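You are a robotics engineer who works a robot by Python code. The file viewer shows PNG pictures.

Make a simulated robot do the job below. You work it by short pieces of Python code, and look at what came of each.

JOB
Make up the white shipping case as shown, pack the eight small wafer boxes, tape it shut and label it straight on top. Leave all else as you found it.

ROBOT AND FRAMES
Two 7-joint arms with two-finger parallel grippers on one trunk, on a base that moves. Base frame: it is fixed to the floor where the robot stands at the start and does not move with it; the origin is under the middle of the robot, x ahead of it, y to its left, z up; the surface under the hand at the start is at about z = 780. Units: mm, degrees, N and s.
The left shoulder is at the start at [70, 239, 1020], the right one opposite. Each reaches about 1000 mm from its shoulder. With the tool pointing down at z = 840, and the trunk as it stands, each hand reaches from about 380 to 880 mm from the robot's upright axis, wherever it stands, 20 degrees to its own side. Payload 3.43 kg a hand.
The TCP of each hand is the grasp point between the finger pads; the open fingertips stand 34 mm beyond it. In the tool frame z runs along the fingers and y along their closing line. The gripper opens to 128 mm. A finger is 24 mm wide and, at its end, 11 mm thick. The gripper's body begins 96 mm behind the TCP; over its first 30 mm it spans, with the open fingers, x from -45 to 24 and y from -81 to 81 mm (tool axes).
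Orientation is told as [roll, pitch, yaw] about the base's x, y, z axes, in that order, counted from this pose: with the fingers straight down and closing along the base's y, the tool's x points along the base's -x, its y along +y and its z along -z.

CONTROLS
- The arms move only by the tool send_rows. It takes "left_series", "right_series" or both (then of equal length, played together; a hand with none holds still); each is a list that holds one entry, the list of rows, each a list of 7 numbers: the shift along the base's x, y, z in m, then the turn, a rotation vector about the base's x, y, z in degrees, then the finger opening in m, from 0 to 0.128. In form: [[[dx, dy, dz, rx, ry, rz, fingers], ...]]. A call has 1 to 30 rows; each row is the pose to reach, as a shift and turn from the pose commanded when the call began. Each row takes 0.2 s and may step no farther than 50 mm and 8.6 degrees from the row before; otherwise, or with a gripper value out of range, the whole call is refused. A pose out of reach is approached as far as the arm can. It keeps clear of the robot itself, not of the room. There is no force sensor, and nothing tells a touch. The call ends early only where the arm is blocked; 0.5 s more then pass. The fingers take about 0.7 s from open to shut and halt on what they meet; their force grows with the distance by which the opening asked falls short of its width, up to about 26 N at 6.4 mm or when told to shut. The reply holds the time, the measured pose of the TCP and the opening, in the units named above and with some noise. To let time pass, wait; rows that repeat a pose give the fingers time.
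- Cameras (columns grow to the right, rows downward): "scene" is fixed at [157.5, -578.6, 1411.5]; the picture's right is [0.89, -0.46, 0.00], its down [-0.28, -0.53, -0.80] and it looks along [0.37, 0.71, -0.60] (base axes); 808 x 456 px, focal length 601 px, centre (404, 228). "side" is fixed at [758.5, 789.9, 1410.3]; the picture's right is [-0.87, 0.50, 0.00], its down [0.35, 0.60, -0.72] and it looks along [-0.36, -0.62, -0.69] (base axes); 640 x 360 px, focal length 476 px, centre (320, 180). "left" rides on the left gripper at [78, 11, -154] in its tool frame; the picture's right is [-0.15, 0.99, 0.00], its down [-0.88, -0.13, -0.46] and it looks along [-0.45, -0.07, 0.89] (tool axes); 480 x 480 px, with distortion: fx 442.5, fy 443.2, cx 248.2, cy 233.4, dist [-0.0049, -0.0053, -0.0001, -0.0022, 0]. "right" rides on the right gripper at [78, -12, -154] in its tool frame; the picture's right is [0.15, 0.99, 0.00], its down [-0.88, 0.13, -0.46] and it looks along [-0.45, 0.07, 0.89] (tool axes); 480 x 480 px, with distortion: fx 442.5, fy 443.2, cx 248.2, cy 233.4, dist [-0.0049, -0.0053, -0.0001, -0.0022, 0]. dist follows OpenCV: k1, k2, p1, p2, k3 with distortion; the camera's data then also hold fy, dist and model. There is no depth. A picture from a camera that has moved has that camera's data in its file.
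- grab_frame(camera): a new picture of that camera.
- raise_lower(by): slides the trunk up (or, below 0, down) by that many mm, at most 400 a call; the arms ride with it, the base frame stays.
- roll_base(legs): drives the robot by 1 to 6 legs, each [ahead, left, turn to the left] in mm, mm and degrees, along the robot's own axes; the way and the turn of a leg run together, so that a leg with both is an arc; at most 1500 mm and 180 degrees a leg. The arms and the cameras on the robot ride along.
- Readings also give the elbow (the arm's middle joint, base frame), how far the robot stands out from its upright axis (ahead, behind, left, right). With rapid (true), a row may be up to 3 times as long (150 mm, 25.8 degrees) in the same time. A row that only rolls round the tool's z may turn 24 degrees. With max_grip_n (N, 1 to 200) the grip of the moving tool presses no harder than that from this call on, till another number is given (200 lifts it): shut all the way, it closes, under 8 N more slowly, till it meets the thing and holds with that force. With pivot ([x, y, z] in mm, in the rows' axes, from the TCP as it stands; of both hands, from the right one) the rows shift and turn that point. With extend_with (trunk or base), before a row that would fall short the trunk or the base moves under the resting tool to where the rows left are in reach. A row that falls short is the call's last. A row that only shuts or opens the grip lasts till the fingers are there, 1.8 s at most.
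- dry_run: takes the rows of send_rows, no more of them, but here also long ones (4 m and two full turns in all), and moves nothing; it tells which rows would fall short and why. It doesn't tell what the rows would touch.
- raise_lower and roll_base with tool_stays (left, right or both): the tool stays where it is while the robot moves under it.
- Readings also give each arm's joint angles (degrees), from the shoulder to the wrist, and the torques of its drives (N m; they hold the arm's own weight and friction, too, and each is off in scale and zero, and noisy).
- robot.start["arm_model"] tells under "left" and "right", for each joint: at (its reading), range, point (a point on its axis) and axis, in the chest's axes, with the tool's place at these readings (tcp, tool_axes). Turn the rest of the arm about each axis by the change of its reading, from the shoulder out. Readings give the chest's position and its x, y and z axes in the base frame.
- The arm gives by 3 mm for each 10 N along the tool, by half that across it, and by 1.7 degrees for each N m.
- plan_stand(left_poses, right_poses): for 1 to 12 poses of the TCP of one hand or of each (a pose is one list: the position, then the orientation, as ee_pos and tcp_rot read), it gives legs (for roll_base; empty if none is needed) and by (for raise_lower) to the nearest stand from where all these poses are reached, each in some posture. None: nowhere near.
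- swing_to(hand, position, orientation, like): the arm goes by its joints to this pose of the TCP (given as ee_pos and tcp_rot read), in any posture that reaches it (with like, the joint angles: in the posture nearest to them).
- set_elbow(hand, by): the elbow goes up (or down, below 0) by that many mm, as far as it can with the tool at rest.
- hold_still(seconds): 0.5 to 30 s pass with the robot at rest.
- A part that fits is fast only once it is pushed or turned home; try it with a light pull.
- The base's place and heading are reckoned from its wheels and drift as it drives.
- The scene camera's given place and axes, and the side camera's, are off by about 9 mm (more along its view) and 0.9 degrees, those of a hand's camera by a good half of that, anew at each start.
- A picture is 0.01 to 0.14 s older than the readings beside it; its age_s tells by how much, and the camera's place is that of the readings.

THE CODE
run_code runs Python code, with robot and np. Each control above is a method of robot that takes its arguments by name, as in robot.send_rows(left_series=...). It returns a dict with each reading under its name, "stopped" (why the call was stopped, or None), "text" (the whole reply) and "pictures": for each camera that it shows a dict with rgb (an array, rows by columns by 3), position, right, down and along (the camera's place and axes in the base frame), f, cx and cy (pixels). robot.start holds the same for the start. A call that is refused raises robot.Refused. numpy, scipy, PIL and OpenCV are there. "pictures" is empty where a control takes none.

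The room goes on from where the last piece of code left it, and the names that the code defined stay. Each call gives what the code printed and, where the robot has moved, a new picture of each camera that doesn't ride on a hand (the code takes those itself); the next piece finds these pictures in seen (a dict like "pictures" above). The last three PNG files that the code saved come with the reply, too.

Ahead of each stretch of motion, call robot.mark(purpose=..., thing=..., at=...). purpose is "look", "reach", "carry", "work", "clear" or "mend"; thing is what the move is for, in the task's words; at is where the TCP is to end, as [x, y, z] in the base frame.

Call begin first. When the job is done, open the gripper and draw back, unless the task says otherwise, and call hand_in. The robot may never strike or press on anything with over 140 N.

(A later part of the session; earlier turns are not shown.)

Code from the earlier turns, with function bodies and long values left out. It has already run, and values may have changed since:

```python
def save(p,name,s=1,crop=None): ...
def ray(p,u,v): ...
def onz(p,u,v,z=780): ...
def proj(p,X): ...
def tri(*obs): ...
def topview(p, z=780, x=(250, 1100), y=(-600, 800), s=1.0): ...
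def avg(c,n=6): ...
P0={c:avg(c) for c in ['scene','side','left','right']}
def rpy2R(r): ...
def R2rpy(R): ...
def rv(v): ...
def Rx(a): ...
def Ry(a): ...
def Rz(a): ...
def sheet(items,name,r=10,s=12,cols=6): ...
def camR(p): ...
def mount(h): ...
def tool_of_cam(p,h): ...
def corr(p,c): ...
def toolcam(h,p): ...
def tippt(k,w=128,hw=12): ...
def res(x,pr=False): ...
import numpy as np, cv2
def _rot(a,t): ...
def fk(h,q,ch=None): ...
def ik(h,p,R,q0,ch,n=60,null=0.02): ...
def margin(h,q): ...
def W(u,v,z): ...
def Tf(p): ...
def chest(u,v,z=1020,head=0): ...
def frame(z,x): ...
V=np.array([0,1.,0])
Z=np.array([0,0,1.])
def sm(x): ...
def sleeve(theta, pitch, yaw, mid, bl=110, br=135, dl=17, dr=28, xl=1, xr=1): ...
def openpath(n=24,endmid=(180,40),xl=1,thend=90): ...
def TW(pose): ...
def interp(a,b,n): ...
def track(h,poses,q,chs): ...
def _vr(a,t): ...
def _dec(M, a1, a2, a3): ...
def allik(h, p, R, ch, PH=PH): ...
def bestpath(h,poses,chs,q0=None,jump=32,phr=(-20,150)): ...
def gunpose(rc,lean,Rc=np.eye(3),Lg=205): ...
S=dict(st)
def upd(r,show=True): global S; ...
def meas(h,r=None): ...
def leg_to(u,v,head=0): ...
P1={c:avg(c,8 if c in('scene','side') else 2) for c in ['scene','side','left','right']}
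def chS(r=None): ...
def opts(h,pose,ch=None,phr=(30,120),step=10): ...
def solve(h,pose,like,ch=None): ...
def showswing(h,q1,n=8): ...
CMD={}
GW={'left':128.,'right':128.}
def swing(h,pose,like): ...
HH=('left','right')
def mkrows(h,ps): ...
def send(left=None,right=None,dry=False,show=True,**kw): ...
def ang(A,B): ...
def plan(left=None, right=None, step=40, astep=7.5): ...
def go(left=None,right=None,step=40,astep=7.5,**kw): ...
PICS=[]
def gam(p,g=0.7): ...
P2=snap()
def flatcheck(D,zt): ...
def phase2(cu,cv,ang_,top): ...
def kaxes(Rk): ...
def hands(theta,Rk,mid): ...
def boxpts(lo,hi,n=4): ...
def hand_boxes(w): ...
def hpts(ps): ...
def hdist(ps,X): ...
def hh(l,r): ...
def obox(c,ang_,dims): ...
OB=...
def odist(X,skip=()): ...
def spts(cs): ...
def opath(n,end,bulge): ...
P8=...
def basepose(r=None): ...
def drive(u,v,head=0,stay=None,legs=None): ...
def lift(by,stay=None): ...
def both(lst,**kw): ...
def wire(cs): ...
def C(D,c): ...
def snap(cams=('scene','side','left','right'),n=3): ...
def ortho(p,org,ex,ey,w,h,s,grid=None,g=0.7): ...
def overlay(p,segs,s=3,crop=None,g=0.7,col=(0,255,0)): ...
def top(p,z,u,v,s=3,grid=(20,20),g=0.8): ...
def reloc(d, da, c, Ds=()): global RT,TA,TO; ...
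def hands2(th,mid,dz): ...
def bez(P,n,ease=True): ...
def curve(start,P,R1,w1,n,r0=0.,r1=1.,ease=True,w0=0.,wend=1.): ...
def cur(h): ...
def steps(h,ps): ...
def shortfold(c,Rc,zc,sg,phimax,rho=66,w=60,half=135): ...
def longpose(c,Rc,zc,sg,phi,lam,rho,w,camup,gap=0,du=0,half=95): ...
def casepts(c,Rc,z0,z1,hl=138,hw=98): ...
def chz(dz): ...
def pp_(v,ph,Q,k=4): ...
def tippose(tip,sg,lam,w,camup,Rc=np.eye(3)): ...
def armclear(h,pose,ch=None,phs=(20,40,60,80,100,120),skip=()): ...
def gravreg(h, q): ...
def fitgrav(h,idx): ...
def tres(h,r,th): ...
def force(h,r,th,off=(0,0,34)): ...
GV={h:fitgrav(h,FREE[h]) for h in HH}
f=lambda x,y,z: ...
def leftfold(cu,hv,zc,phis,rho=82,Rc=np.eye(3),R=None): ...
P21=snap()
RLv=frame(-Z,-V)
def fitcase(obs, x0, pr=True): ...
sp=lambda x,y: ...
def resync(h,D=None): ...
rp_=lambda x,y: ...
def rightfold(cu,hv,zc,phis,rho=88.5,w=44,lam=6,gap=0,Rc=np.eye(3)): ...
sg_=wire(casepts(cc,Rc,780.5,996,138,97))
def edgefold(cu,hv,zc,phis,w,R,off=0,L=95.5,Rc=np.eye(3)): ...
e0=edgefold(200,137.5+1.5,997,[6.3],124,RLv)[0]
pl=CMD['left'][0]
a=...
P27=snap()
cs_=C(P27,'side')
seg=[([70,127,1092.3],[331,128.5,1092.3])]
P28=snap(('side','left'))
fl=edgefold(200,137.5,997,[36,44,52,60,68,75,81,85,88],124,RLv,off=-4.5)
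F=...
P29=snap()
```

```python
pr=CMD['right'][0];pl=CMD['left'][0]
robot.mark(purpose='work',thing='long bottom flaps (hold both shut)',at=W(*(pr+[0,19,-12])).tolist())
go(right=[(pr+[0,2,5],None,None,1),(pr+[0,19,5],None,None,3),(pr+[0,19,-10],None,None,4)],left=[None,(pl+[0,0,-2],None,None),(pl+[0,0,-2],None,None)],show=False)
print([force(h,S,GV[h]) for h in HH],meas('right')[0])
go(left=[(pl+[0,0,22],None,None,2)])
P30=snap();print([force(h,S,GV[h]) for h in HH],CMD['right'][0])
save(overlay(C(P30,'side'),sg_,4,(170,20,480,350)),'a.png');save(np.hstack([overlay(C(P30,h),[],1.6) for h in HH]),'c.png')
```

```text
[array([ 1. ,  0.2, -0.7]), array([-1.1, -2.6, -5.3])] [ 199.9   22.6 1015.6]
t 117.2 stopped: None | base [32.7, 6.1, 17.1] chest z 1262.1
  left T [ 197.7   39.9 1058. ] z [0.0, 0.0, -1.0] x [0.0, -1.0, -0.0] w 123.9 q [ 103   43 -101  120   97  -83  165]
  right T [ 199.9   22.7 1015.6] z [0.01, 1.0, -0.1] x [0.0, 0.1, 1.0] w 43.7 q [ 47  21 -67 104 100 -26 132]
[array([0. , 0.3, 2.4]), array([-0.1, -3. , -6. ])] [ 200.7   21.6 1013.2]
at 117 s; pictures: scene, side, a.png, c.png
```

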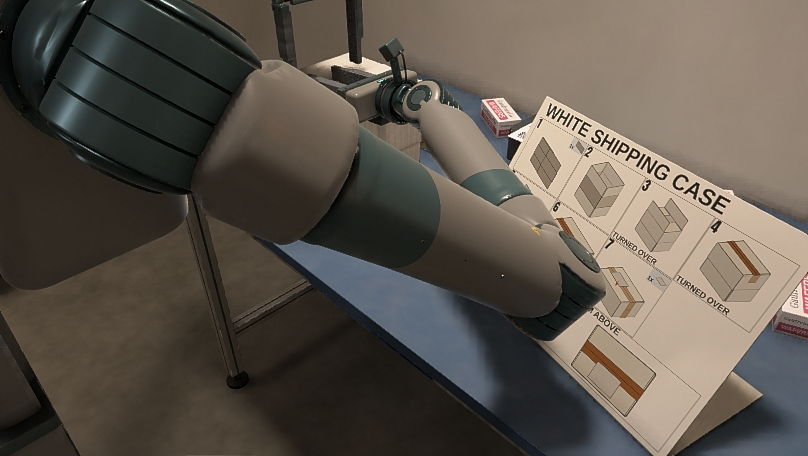

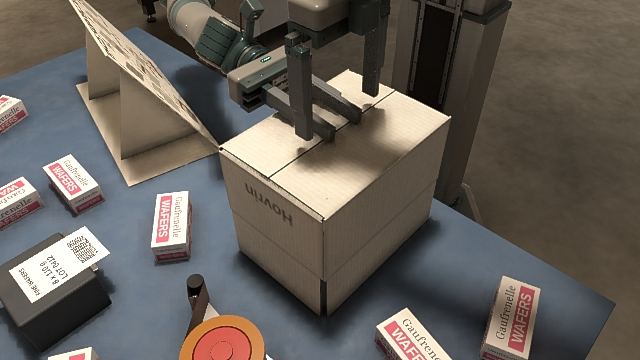

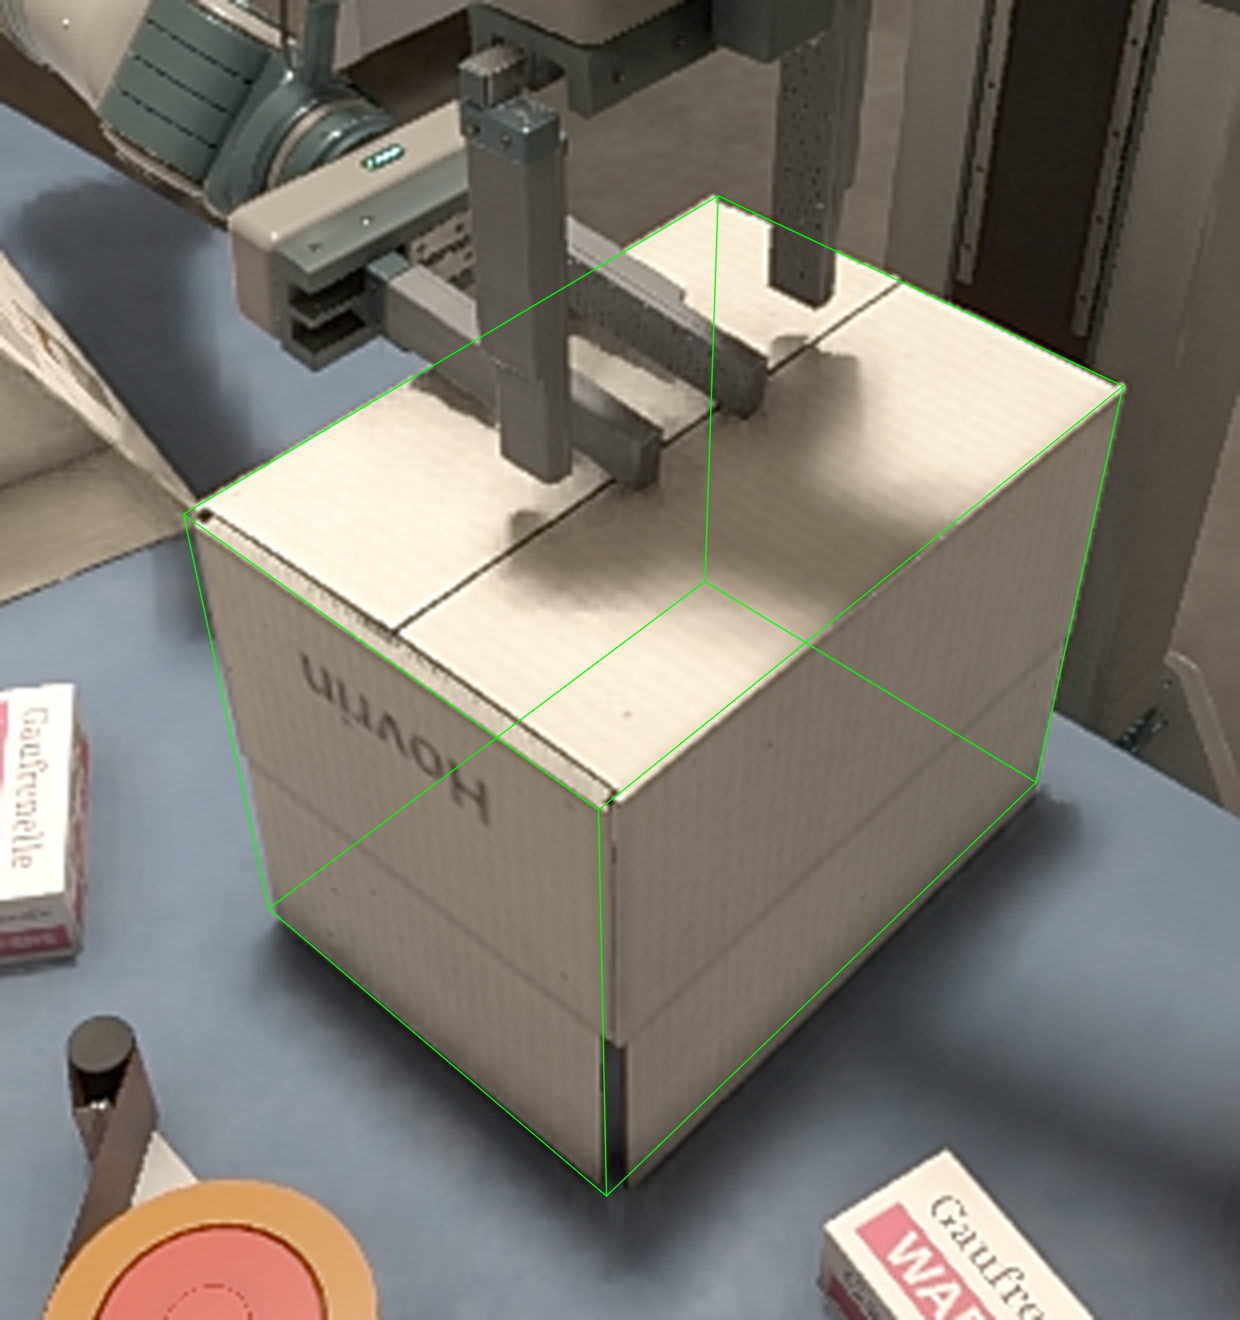

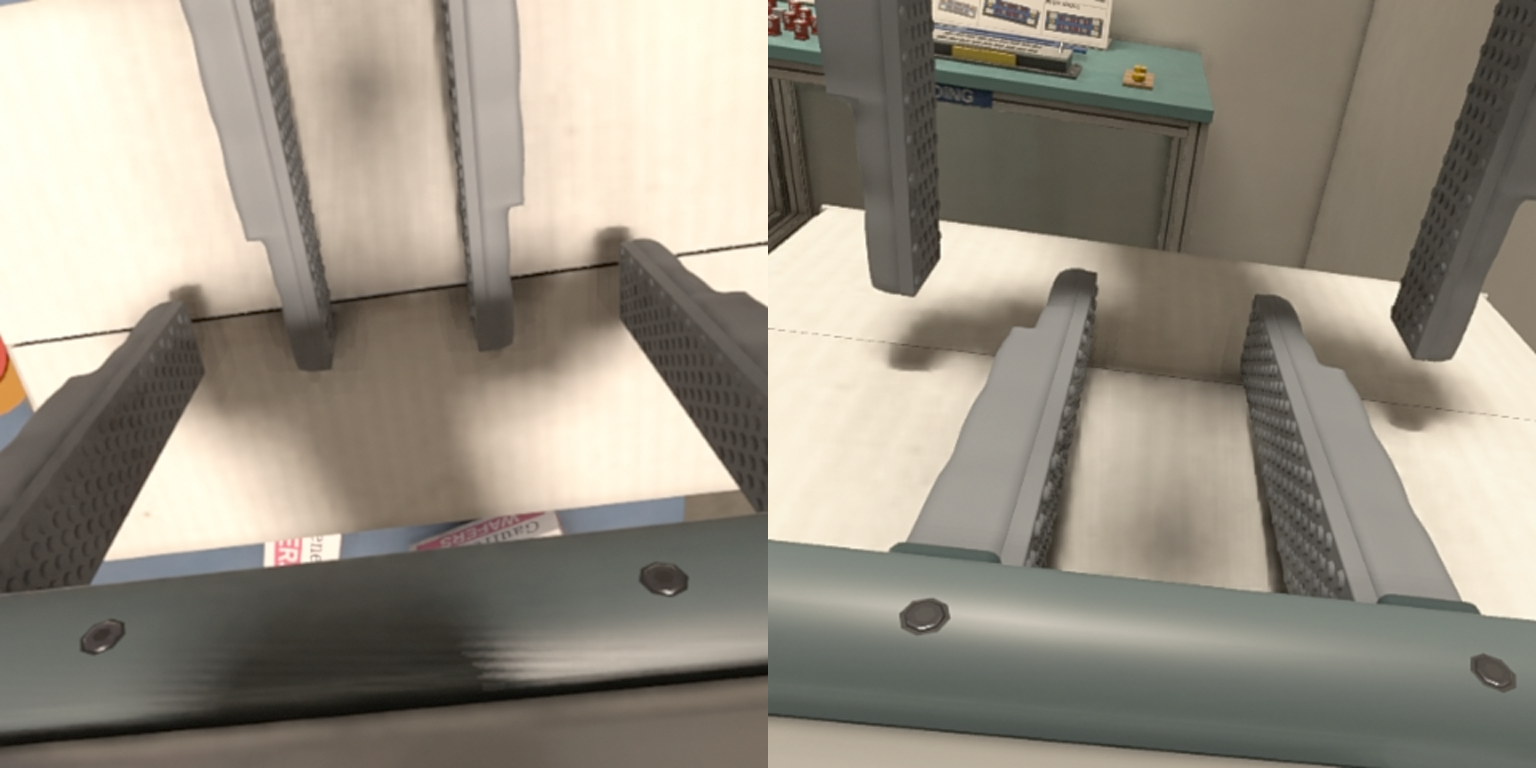

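```python
def circ(c,r,z,n=20): 
    P=[np.array([c[0]+r*np.cos(t),c[1]+r*np.sin(t),z]) for t in np.linspace(0,2*np.pi,n+1)];return list(zip(P[:-1],P[1:]))
def boxw(c,R,dims): return wire(np.array([np.array(c)+R@(np.array([x,y,z])*np.array(dims)/2) for z in(1,-1) for x,y in((1,1),(1,-1),(-1,-1),(-1,1))]))
a=top(C(P1,'right'),826,(410,520),(130,330),4,(10,20));b=top(C(P0,'left'),826,(410,520),(130,330),4,(10,20));c=top(C(P1,'scene'),826,(410,520),(130,330),4,(10,20));d=top(C(P21,'left'),826,(410,520),(130,330),4,(10,20))
save(np.vstack([np.hstack([a,b]),np.hstack([c,d])]),'a.png')
a=ortho(C(P2,'right'),(450,330,860),-V,-Z,380,100,4,(20,10));b=ortho(C(P2,'left'),(450,330,860),-V,-Z,380,100,4,(20,10));c=ortho(C(P8,'right'),(450,330,860),-V,-Z,380,100,4,(20,10))
save(np.vstack([a,b,c]),'b.png')
save(np.hstack([top(C(P1,'right'),836,(410,550),(-40,170),4,(10,10)),top(C(P1,'side'),836,(410,550),(-40,170),4,(10,10))]),'c.png')
```

```text
at 117 s; pictures: a.png, b.png, c.png
```

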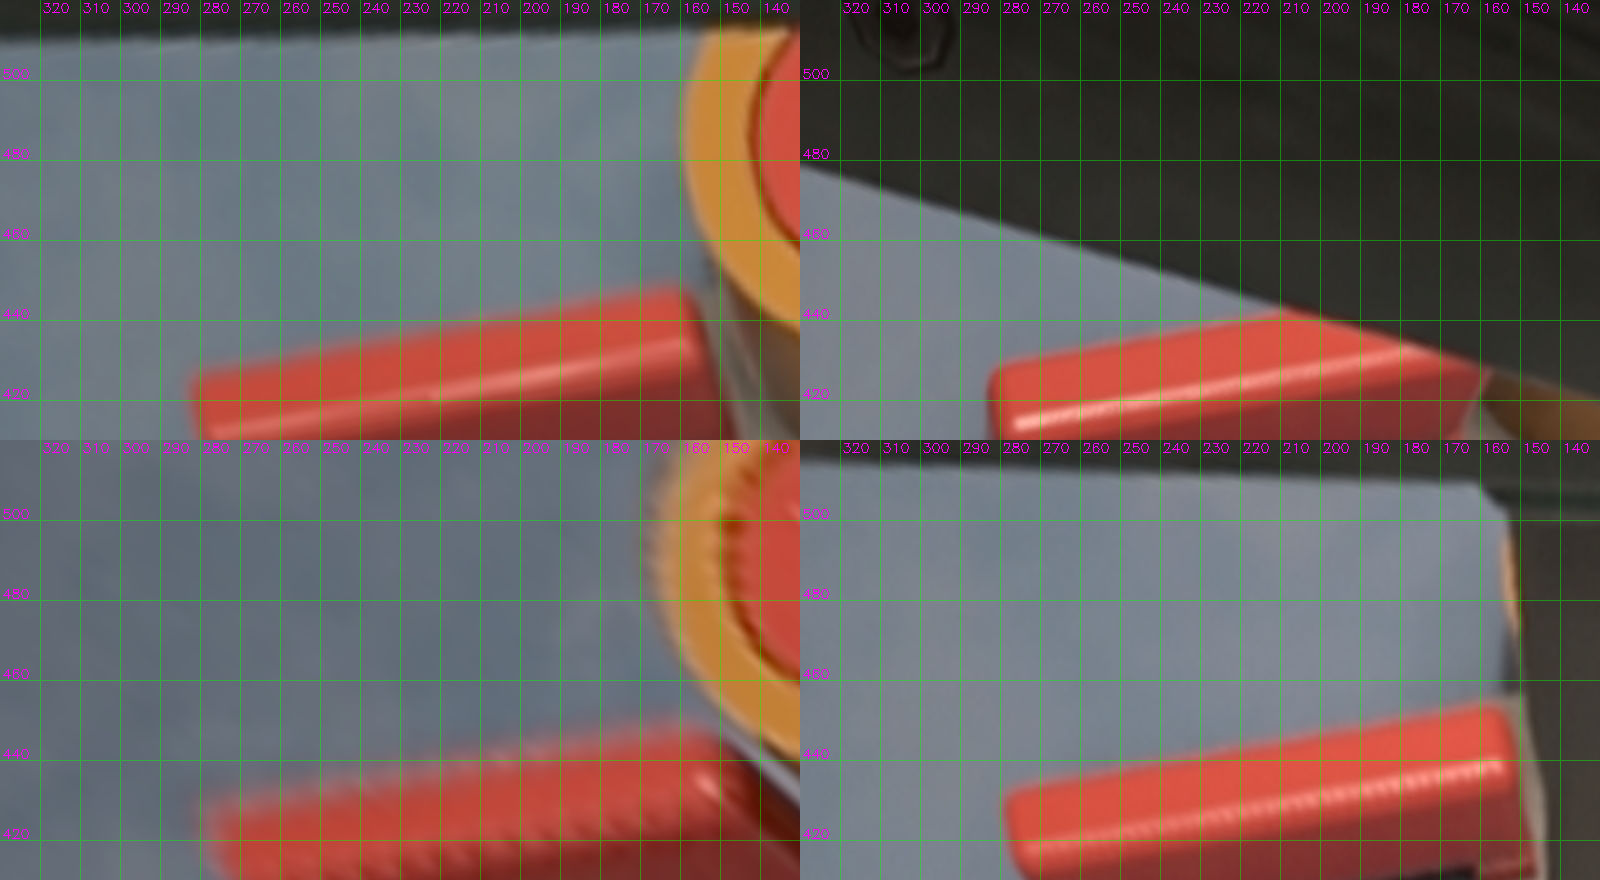

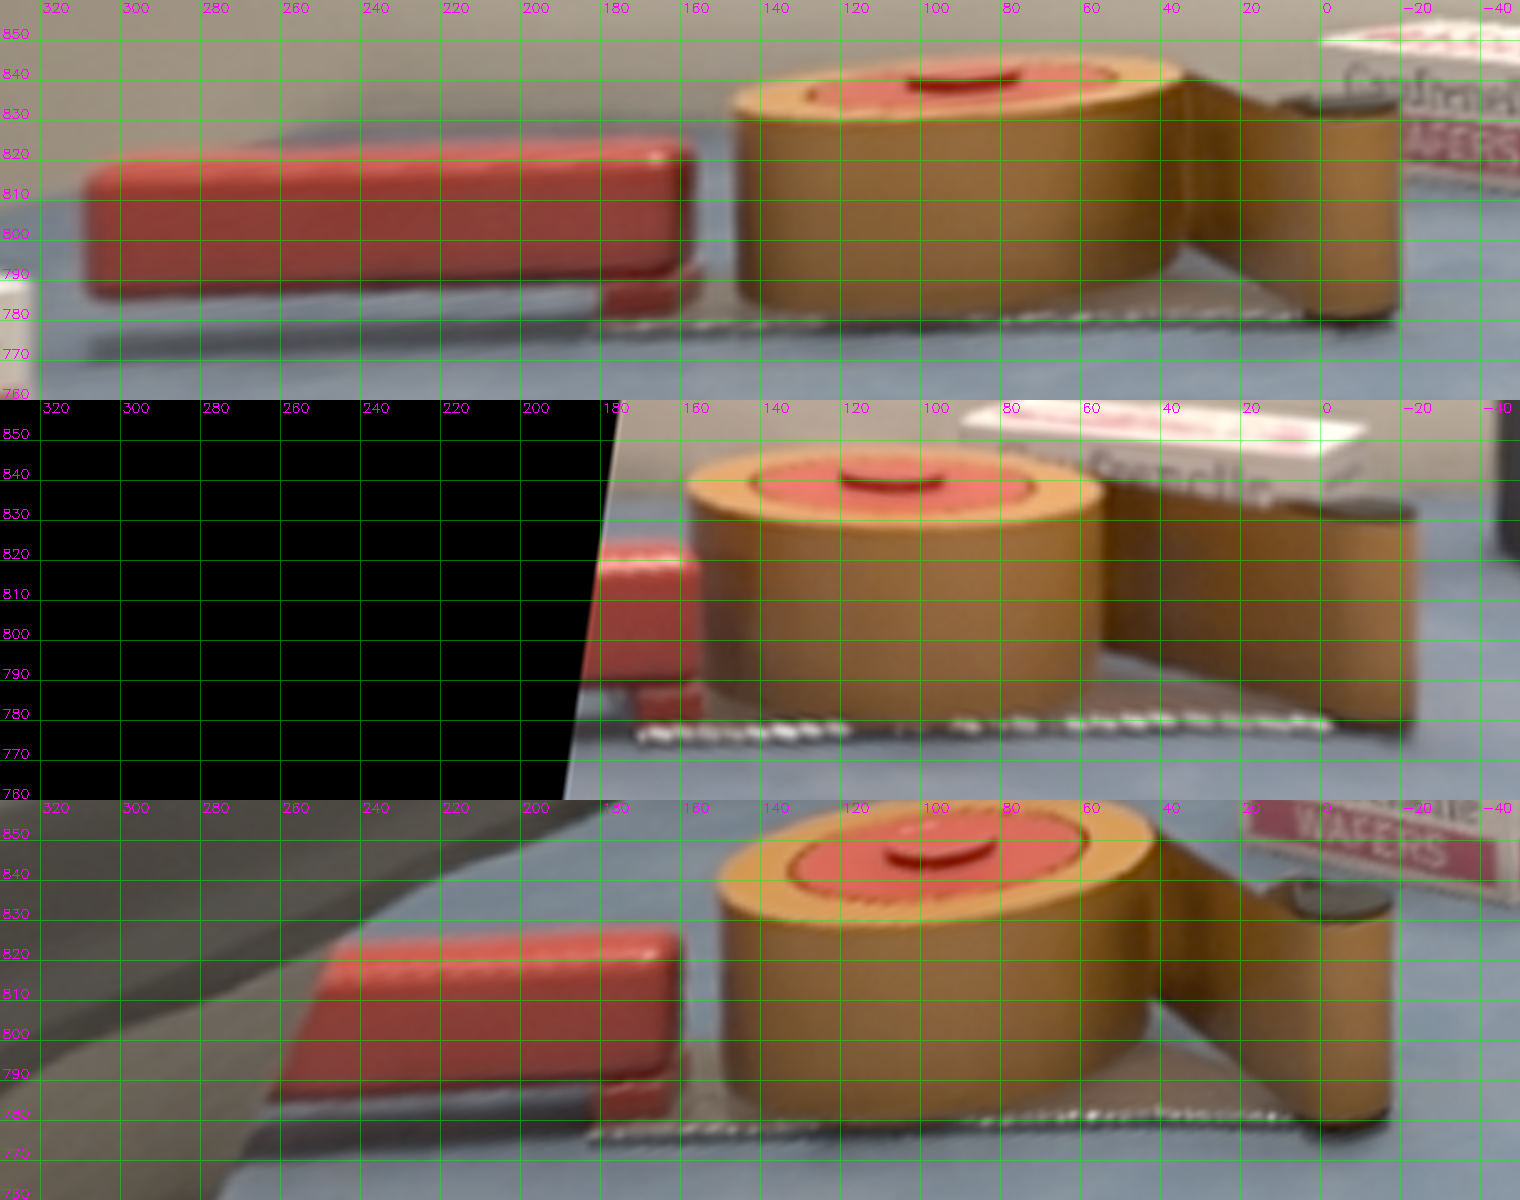

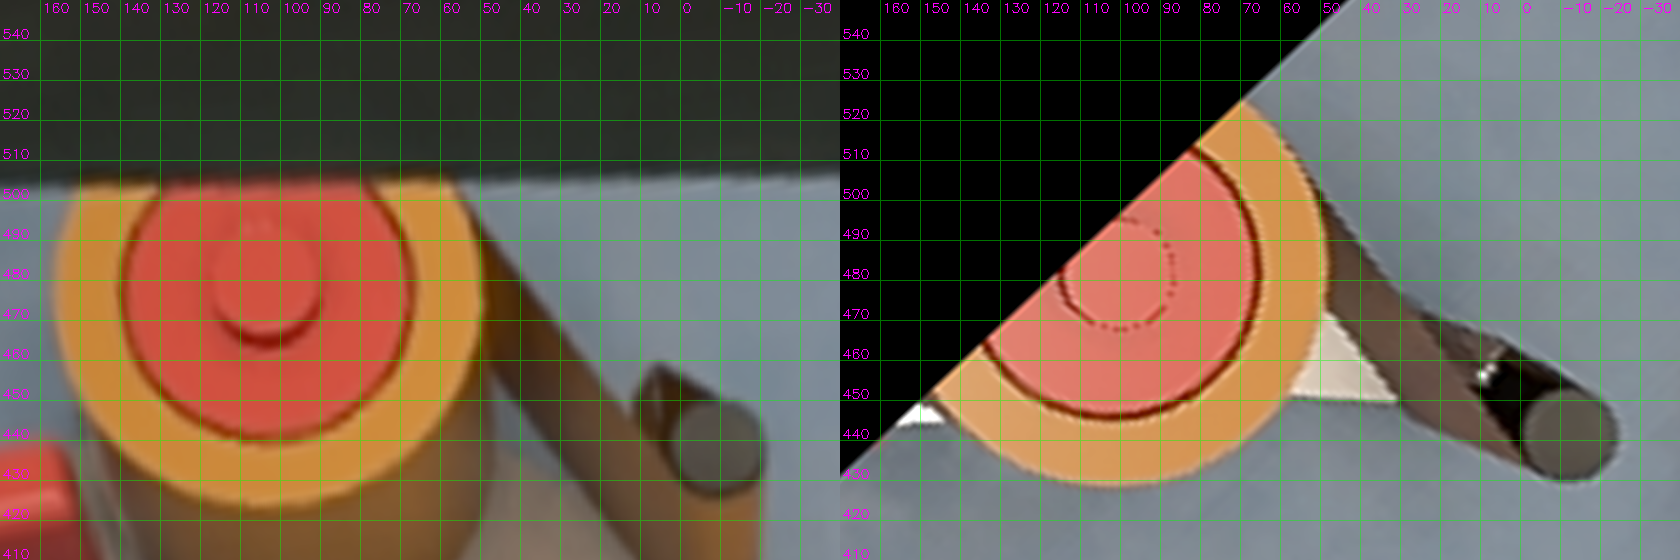

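```python
OB['case']=obox((200.7,42.5,890),0,(276,196,220))
RG=Rz(10)@RLv;hov=np.array([437,178,890.])
a=curve(cur('left'),[[230,100,1095],[400,205,1110],[437,185,1020],hov],RG,50,13)
print(steps('left',a),[odist(hpts(x))[1] for x in a],min(hh(x,cur('right')) for x in a),armclear('left',(hov-[0,0,70],RG)))
r=send(left=a,dry=True)
if 'every row' in r['text']:
    robot.mark(purpose='reach',thing='tape gun',at=W(437,178,822).tolist())
    send(left=a);P31=snap();print([force(h,S,GV[h]) for h in HH])
    save(np.hstack([cv2.resize(gam(P31['left']),(800,800)),top(C(P31,'left'),826,(370,530),(90,290),5,(10,10))]),'c.png')
```

```text
(np.float64(40.4), np.float64(1.0)) [32, 39, 45, 49, 48, 40, 27, 22, 37, 44, 44, 24, 16] 8.053534312465114 [(20, 'case', -17, 15), (40, 'case', 8, 20), (60, 'case', 20, 26), (80, 'case', 29, 35), (100, 'case', 37, 44), (120, 'case', 42, 25)]
every row is in reach
!! off left [-0.3  4.1  0.8] 0.3
t 120.3 stopped: None | base [32.7, 6.1, 17.1] chest z 1261.7
  left T [436.7 182.1 890.8] z [0.0, 0.0, -1.0] x [0.17, -0.98, -0.0] w 49.8 q [  86   33 -105   58   96  -73  125]
  right T [ 199.9   22.9 1016. ] z [0.01, 1.0, -0.1] x [0.0, 0.1, 1.0] w 43.7 q [ 47  21 -67 104 100 -26 132]
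[array([ 0.6, -0.1,  3.3]), array([ 0.3, -2.7, -6.9])]
at 120 s; pictures: scene, side, c.png
```

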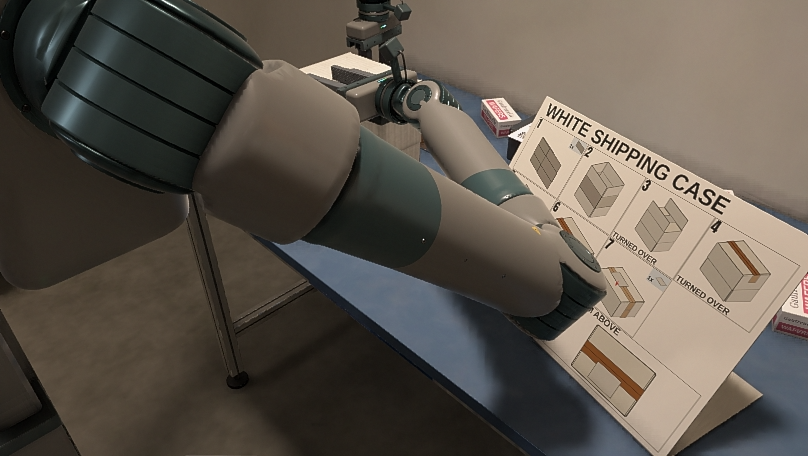

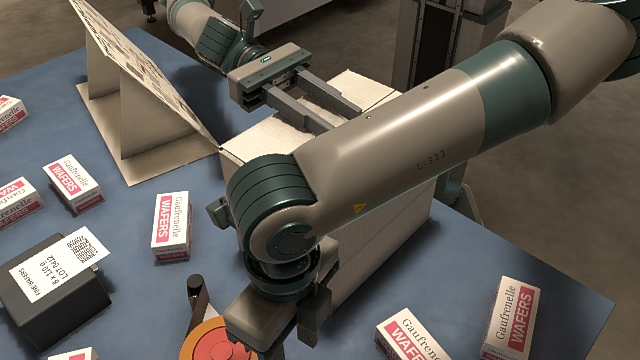

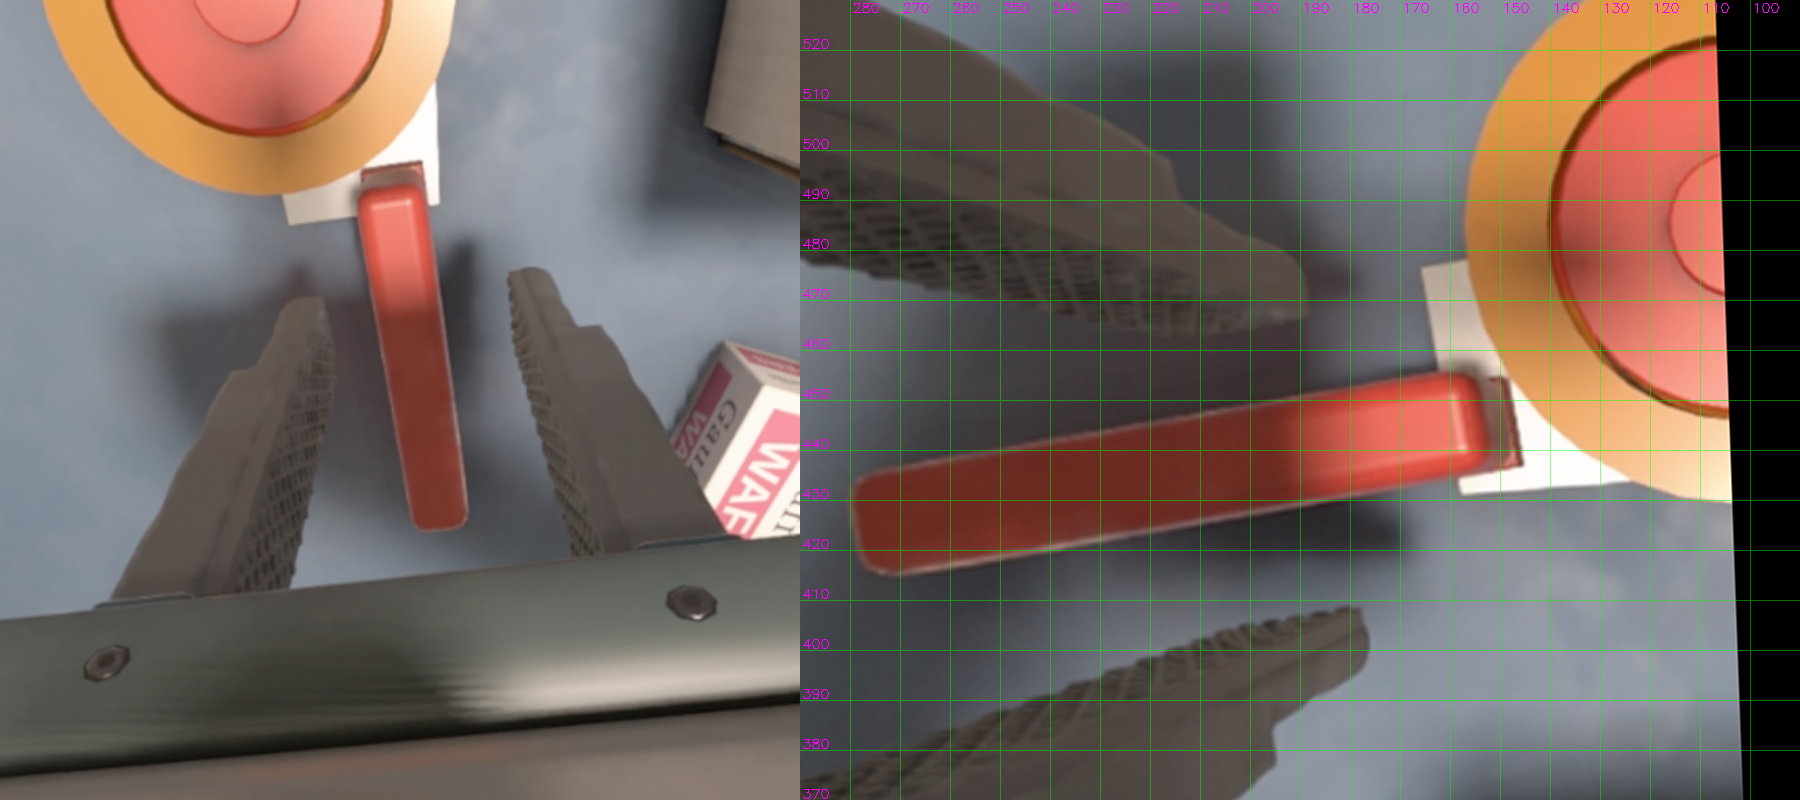

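```python
import inspect
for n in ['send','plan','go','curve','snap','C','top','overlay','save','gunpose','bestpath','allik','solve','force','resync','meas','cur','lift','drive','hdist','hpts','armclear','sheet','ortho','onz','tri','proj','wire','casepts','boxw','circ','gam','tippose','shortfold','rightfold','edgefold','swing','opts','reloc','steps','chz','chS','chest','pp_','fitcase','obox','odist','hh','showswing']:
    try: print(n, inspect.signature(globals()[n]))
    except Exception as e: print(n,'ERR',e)
P32=snap(['scene','side','left','right'])
print(P32.keys())
for k in P32: print(k, P32[k]['rgb'].shape if isinstance(P32[k],dict) and 'rgb' in P32[k] else type(P32[k]))
```

```text
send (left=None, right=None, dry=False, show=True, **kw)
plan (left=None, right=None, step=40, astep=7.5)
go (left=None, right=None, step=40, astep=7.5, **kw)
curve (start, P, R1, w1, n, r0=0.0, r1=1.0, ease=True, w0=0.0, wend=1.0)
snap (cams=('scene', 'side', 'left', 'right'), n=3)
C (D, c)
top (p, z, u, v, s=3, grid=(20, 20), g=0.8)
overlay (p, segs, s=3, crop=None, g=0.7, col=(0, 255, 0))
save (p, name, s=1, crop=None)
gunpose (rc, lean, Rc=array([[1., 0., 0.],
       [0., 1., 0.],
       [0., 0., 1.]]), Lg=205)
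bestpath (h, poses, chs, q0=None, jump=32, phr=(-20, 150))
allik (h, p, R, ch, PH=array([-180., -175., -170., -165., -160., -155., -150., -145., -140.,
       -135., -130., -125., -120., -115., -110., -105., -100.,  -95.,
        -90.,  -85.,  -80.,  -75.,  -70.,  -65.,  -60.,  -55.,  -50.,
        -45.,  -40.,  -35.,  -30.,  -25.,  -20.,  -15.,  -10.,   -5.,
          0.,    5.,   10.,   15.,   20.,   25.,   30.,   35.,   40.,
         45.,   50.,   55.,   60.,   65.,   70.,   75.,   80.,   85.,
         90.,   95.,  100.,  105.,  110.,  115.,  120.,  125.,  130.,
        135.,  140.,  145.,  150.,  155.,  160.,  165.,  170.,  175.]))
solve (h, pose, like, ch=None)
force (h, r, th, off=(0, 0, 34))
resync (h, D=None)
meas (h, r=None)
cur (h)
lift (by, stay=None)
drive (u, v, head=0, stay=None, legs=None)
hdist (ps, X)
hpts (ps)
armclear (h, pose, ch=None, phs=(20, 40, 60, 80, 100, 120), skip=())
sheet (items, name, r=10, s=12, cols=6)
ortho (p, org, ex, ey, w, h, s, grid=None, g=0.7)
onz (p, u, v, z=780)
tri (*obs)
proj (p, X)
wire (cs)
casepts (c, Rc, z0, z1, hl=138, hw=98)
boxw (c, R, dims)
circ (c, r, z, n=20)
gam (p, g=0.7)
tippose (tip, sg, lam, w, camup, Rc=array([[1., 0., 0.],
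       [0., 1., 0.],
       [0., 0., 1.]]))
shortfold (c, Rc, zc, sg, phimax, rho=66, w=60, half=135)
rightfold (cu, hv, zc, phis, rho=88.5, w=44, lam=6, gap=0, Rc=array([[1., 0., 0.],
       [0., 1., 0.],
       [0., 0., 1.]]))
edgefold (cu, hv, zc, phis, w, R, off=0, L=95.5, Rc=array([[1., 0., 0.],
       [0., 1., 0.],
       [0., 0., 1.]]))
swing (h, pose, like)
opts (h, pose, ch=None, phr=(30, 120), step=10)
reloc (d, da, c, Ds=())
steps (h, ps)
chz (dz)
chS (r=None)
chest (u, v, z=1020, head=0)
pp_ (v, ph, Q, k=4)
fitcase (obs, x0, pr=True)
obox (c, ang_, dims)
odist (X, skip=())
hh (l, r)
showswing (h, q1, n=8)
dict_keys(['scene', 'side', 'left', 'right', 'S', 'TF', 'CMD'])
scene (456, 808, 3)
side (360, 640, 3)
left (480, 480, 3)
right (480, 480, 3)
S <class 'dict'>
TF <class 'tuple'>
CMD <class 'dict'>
at 120 s; pictures: none, as the robot has not moved
```

```python
save(P32['scene'],'a.png',2); save(P32['side'],'b.png',2); save(P32['left'],'c.png',2)
print(meas('left'),meas('right')); print(CMD, GW)
print({k:v for k,v in S.items() if k not in('pictures','text')})
```

```text
(array([436.7, 182.1, 890.8]), array([[ 0.2, -1. ,  0. ],
       [-1. , -0.2,  0. ],
       [-0. , -0. , -1. ]])) (array([ 199.9,   22.9, 1016. ]), array([[ 0. ,  1. ,  0. ],
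       [ 0.1, -0. ,  1. ],
       [ 1. , -0. , -0.1]]))
{'right': (array([ 200.7,   21.6, 1013.2]), array([[-0. ,  1. , -0. ],
       [ 0.1,  0. ,  1. ],
       [ 1. ,  0. , -0.1]])), 'left': (array([437., 178., 890.]), array([[ 0.2, -1. ,  0. ],
       [-1. , -0.2,  0. ],
       [-0. ,  0. , -1. ]]))} {'left': np.float64(50.0), 'right': 44.0}
{'stopped': None, 't': 120.3, 'left_ee_pos': [658.8, 549.8, 890.8], 'left_tcp_rot': [-0.3, -0.1, 117.0], 'left_gripper_width': 49.8, 'left_joint angles': [85.6, 32.7, -105.2, 58.4, 95.8, -72.9, 125.3], 'left_joint torques': [29.78, 1.85, 7.21, -1.82, 0.06, 0.37, 0.01], 'left_elbow': [331.0, 559.3, 1226.2], 'right_ee_pos': [479.1, 328.2, 1016.0], 'right_tcp_rot': [-0.3, 84.4, -73.7], 'right_gripper_width': 43.7, 'right_joint angles': [46.8, 20.8, -66.9, 103.7, 100.0, -26.3, 132.5], 'right_joint torques': [19.4, 0.16, 6.4, 3.98, -0.24, -0.5, -0.05], 'right_elbow': [498.5, -232.4, 989.4], "left joints allow a turn about the tool's z of": [290.0, -50.0], 'trunk travel left (down, up)': [-742.0, 198.0], 'robot x, y, heading': [32.7, 6.1, 17.1], 'stands out': [825.0, 299.0, 524.0, 437.0], 'chest position': [37.1, 8.8, 1261.7], 'chest axes': [[0.9561, 0.293, -0.0042], [-0.293, 0.9561, -0.0007], [0.0038, 0.002, 1.0]]}
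at 120 s; pictures: a.png, b.png, c.png
```

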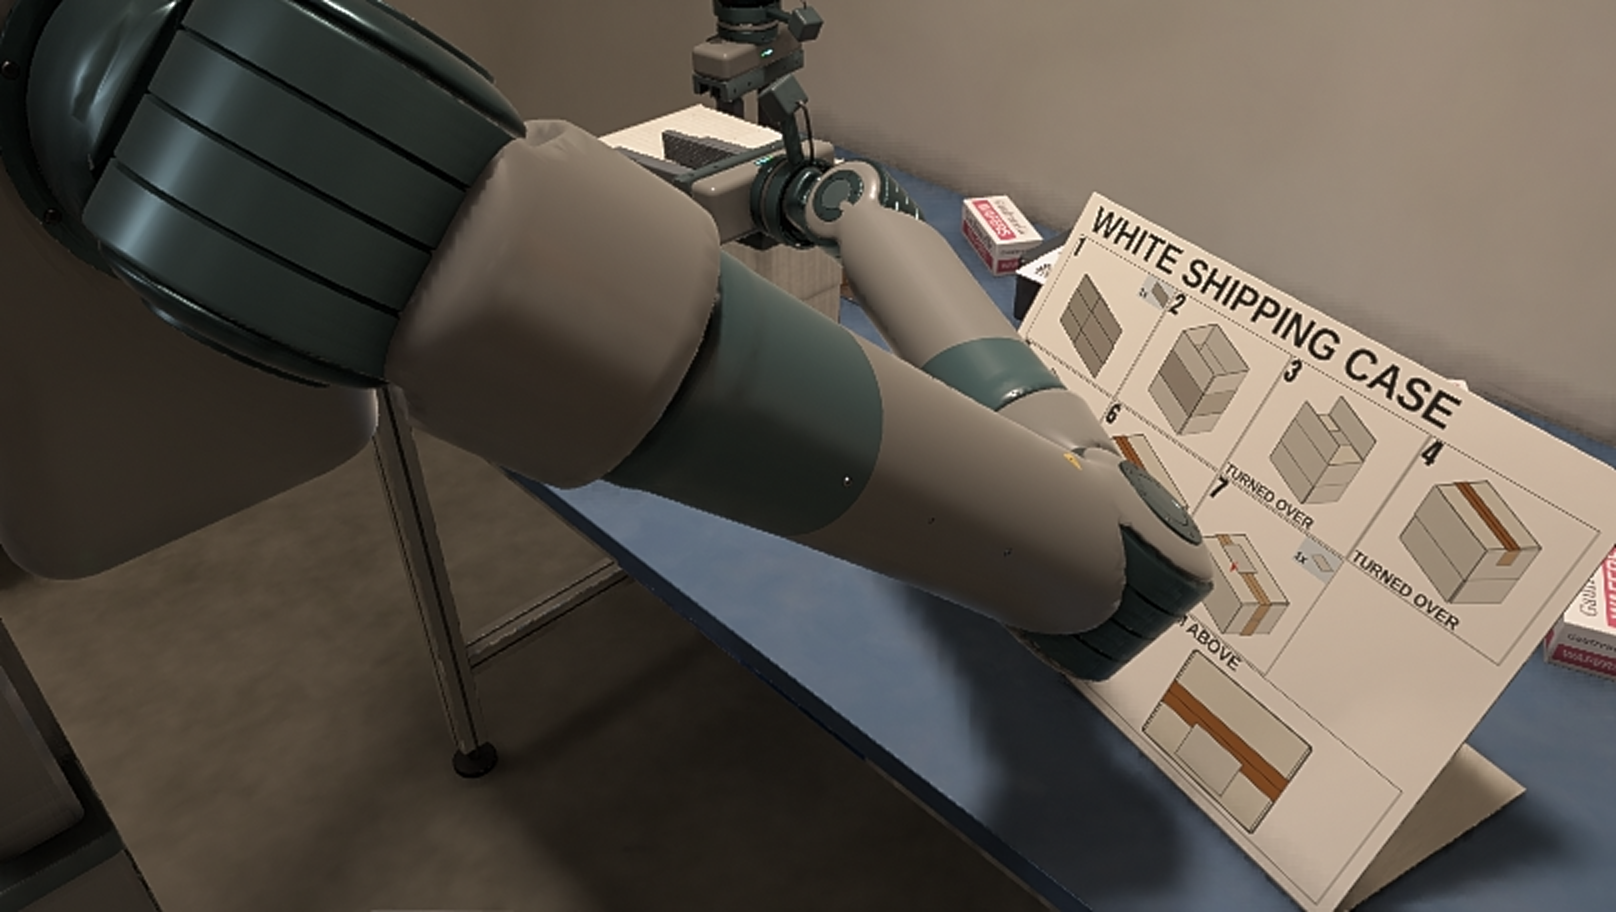

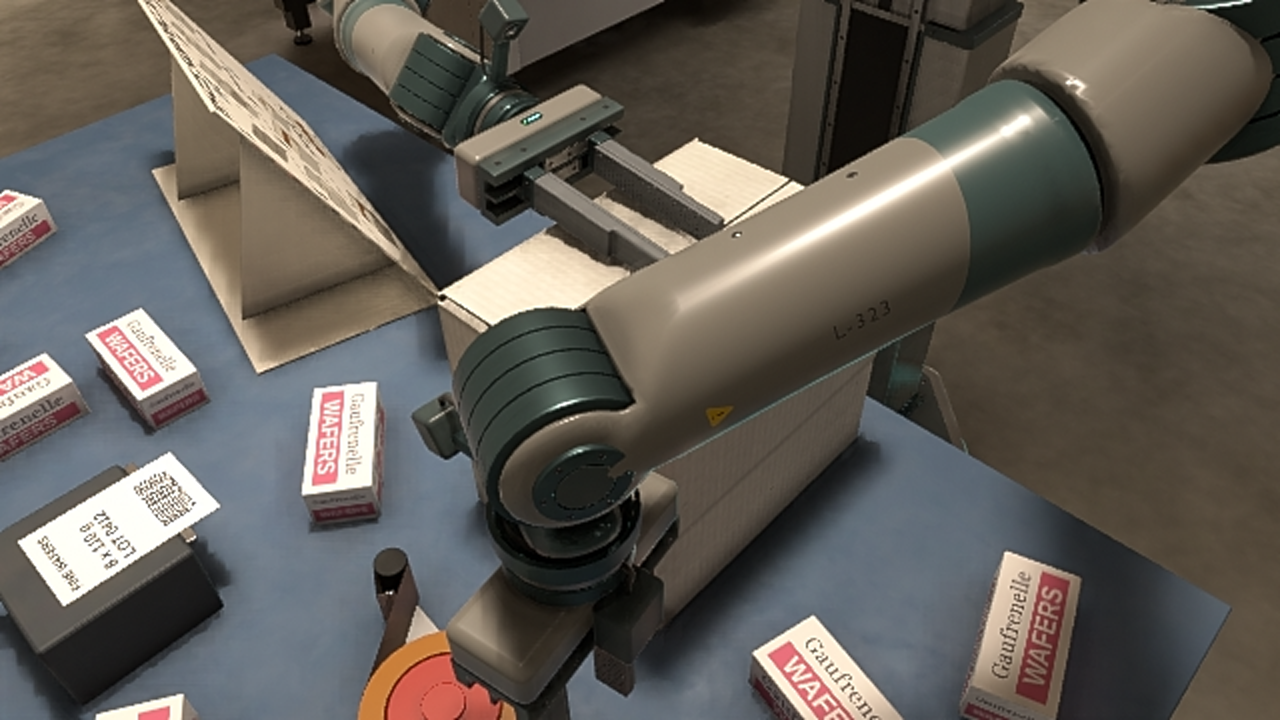

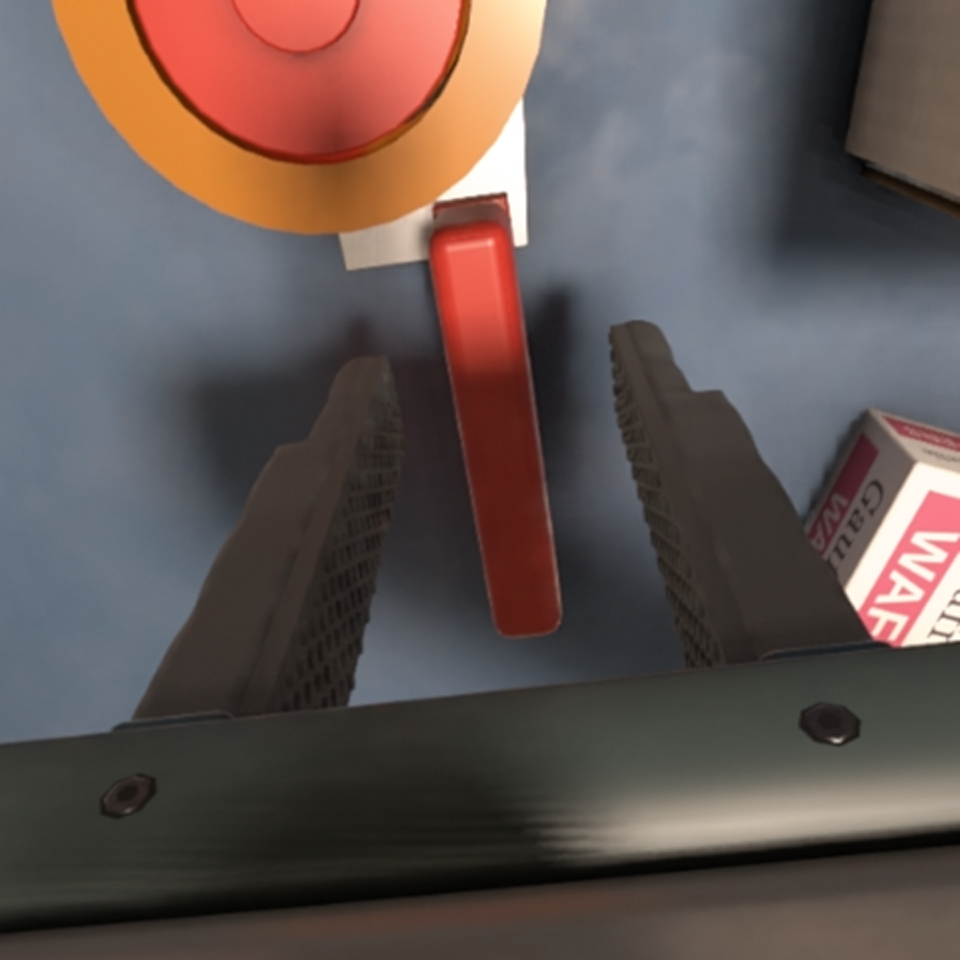

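```python
for i in range(20,33):
    D=globals().get('P%d'%i)
    if D is None: continue
    print(i,[k for k in D if k in('scene','side','left','right')], meas('left',D['S'])[0], meas('right',D['S'])[0])
print(len(PICS))
```

```text
20 ['scene', 'side', 'left', 'right'] [ 200.   133.4 1009. ] [201.5 -96.8 983.3]
21 ['scene', 'side', 'left', 'right'] [ 202.7   93.2 1106.4] [ 205.3 -118.1  981.8]
22 ['scene', 'side', 'left', 'right'] [ 199.4   61.8 1148.5] [ 204.9 -118.2  977.8]
23 ['side'] [ 201.4  116.  1108. ] [204.9 -98.4 994.4]
24 ['scene', 'side', 'left', 'right'] [ 200.7  155.  1106.4] [ 204.4 -105.9  994.7]
25 ['scene', 'side', 'left', 'right'] [ 201.2   63.1 1022.7] [ 199.8  -95.8 1119.8]
26 ['scene', 'side', 'left', 'right'] [ 201.3   63.6 1022.2] [ 199.5    3.1 1023.5]
27 ['scene', 'side', 'left', 'right'] [ 201.8  133.5 1133.7] [ 199.7    3.1 1023. ]
28 ['side', 'left'] [ 202.2   86.3 1113.6] [ 200.5    2.  1022.2]
29 ['scene', 'side', 'left', 'right'] [ 201.    39.2 1041. ] [ 200.7    2.8 1021.3]
30 ['scene', 'side', 'left', 'right'] [ 197.7   39.9 1058. ] [ 199.9   22.7 1015.6]
31 ['scene', 'side', 'left', 'right'] [436.7 182.1 890.8] [ 199.9   22.9 1016. ]
32 ['scene', 'side', 'left', 'right'] [436.7 182.1 890.8] [ 199.9   22.9 1016. ]
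31
at 120 s; pictures: none, as the robot has not moved
```

```python
from PIL import Image
ims=[]
for nm in ['P0','P10','P19','P20','P30']:
    D=globals().get(nm)
    if D is None or 'side' not in D: continue
    ims.append(np.array(Image.fromarray(D['side']['rgb'][230:360,140:400]).resize((1040,520),Image.LANCZOS)))
Image.fromarray(np.vstack(ims[:1]+ims[-1:])).save('a.png')
# which hand pictures see the gun roller?
for i in range(0,33):
    D=globals().get('P%d'%i)
    if D is None: continue
    for c in ('left','right'):
        if c in D:
            try:
                p=C(D,c); uv=proj(p,np.array([445,-11,809.])); uv2=proj(p,np.array([482,102,830.]))
                uv=np.ravel(uv);uv2=np.ravel(uv2)
                if (0<uv[:2]).all() and (uv[:2]<480).all(): print(i,c,uv,uv2,p['position'])
            except Exception as e: print(i,c,e)
```

```text
0 left [110.  395.2] [215.9 402.3] [ 163.4  287.5 1158.6]
1 left [  2.2 417.7] [ 61.1 435.4] [-188.9  550.3 1399. ]
1 right [199.1 318.1] [264.  352.5] [ -10.3   -0.6 1390.3]
2 left [257.  135.5] [265.1  55.6] [-235.1  171.9  972.5]
2 right [224.6 149.6] [201.9 203.8] [-232.3 -216.6  944.4]
3 left [277.5 127.6] [281.7  42.8] [-218.9  155.6  792.7]
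3 right [224.8 153. ] [206.  208.1] [-218.6 -213.9  802.8]
4 left [279.3 132.2] [284.   43.5] [-186.9  155.   792.5]
4 right [223.9 159.8] [204.3 216.6] [-181.9 -213.6  806.1]
5 left [279.2 135. ] [283.7  46.9] [-188.6  154.5  791.8]
5 right [240.6 163.9] [218.9 220.8] [-172.7 -213.2  831. ]
6 left [279.6 135. ] [284.2  45.6] [-179.7  155.2  791.2]
6 right [237.8 159.6] [216.6 216.1] [-187.2 -211.2  827.4]
7 left [280.4 137.9] [285.   48.7] [-178.8  155.4  790.7]
7 right [238.8 164.5] [216.9 222.2] [-164.2 -209.7  828.4]
8 left [256.7 121.2] [262.9  29.8] [-176.9  129.4  856.3]
8 right [374.3 122.4] [334.1 187.1] [-153.9 -119.5 1042.2]
9 right [155.3 400.1] [222.4 434.6] [-112.1   55.8 1331.2]
10 right [267.8 284. ] [344.6 323.6] [ 126.9  -82.1 1331.6]
11 right [263.6 307.9] [348.1 351.8] [ 129.4  -77.2 1268. ]
12 right [264.2 316.3] [350.6 361.4] [ 129.3  -78.1 1254.3]
13 right [260.8 320.3] [347.  365.7] [ 124.9  -74.2 1253.1]
14 right [170.3 403.2] [267.4 451.6] [  48.3   26.5 1156.2]
15 right [453.7 269.8] [484.7 174.8] [ 184.3 -179.3 1242.5]
17 left [469.3  55.7] [568.6 -29.5] [ 191.5  381.  1160.6]
18 left [458.8  13.5] [549.4 -77.6] [ 193.2  381.6 1221.5]
19 left [117.6 336.7] [208.7 353.8] [ 115.1  245.8 1250.9]
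20 left [151.7 360.8] [260.7 391.1] [ 121.8  142.9 1165.8]
21 left [181.5 306.7] [276.2 328.9] [ 126.    94.  1263.1]
22 left [ 9.6 45.1] [  8.1 159.6] [ 185.3  -16.1 1303.5]
at 120 s; pictures: a.png
```

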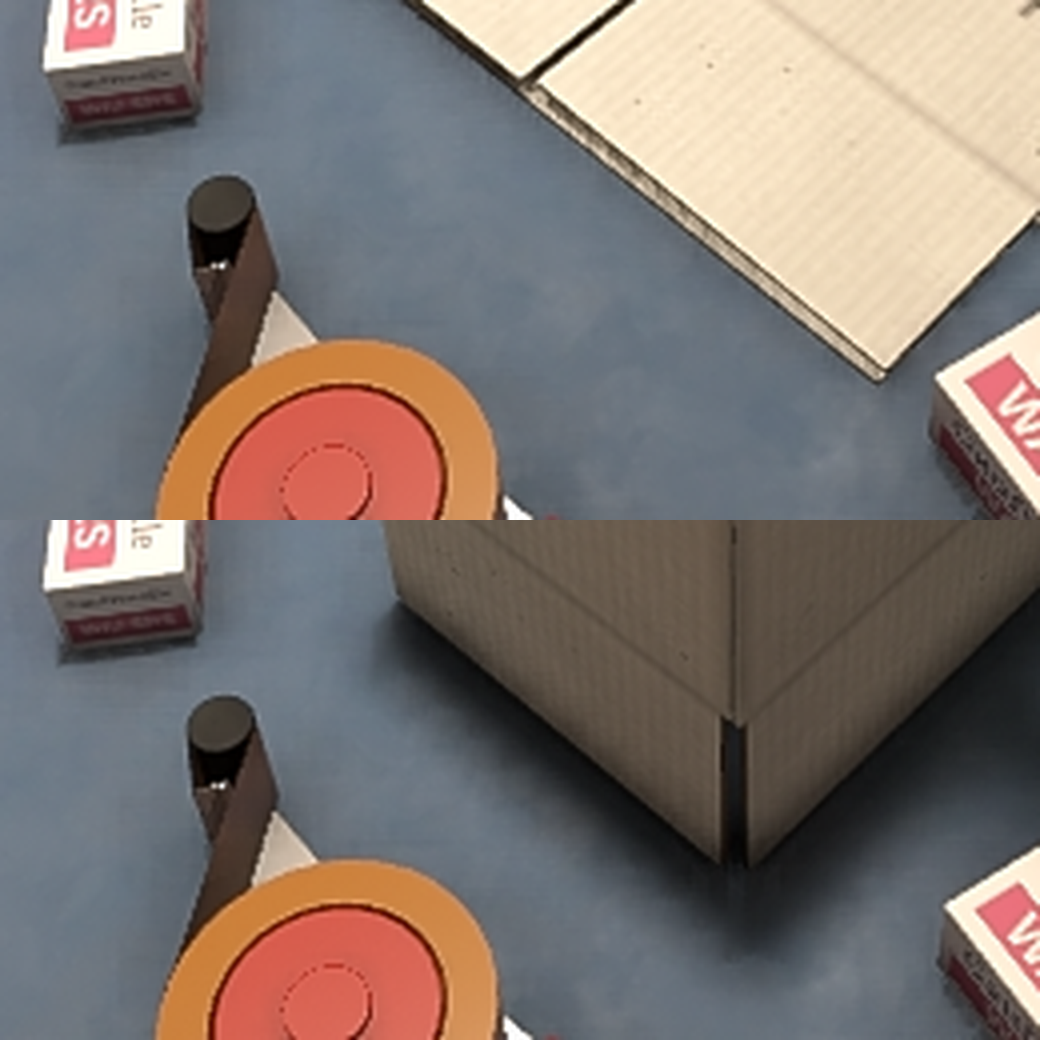

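```python
ims=[]
for nm,c in [('P0','left'),('P10','right'),('P12','right'),('P21','left'),('P20','left'),('P1','right')]:
    D=globals()[nm]; p=C(D,c)
    im=top(p,833,(380,570),(-50,300),2)
    im=np.array(im) if not isinstance(im,np.ndarray) else im
    print(im.shape); ims.append(im)
Image.fromarray(np.vstack([np.hstack(ims[0:2]),np.hstack(ims[2:4]),np.hstack(ims[4:6])])).save('a.png')
```

```text
(380, 700, 3)
(380, 700, 3)
(380, 700, 3)
(380, 700, 3)
(380, 700, 3)
(380, 700, 3)
at 120 s; pictures: a.png
```

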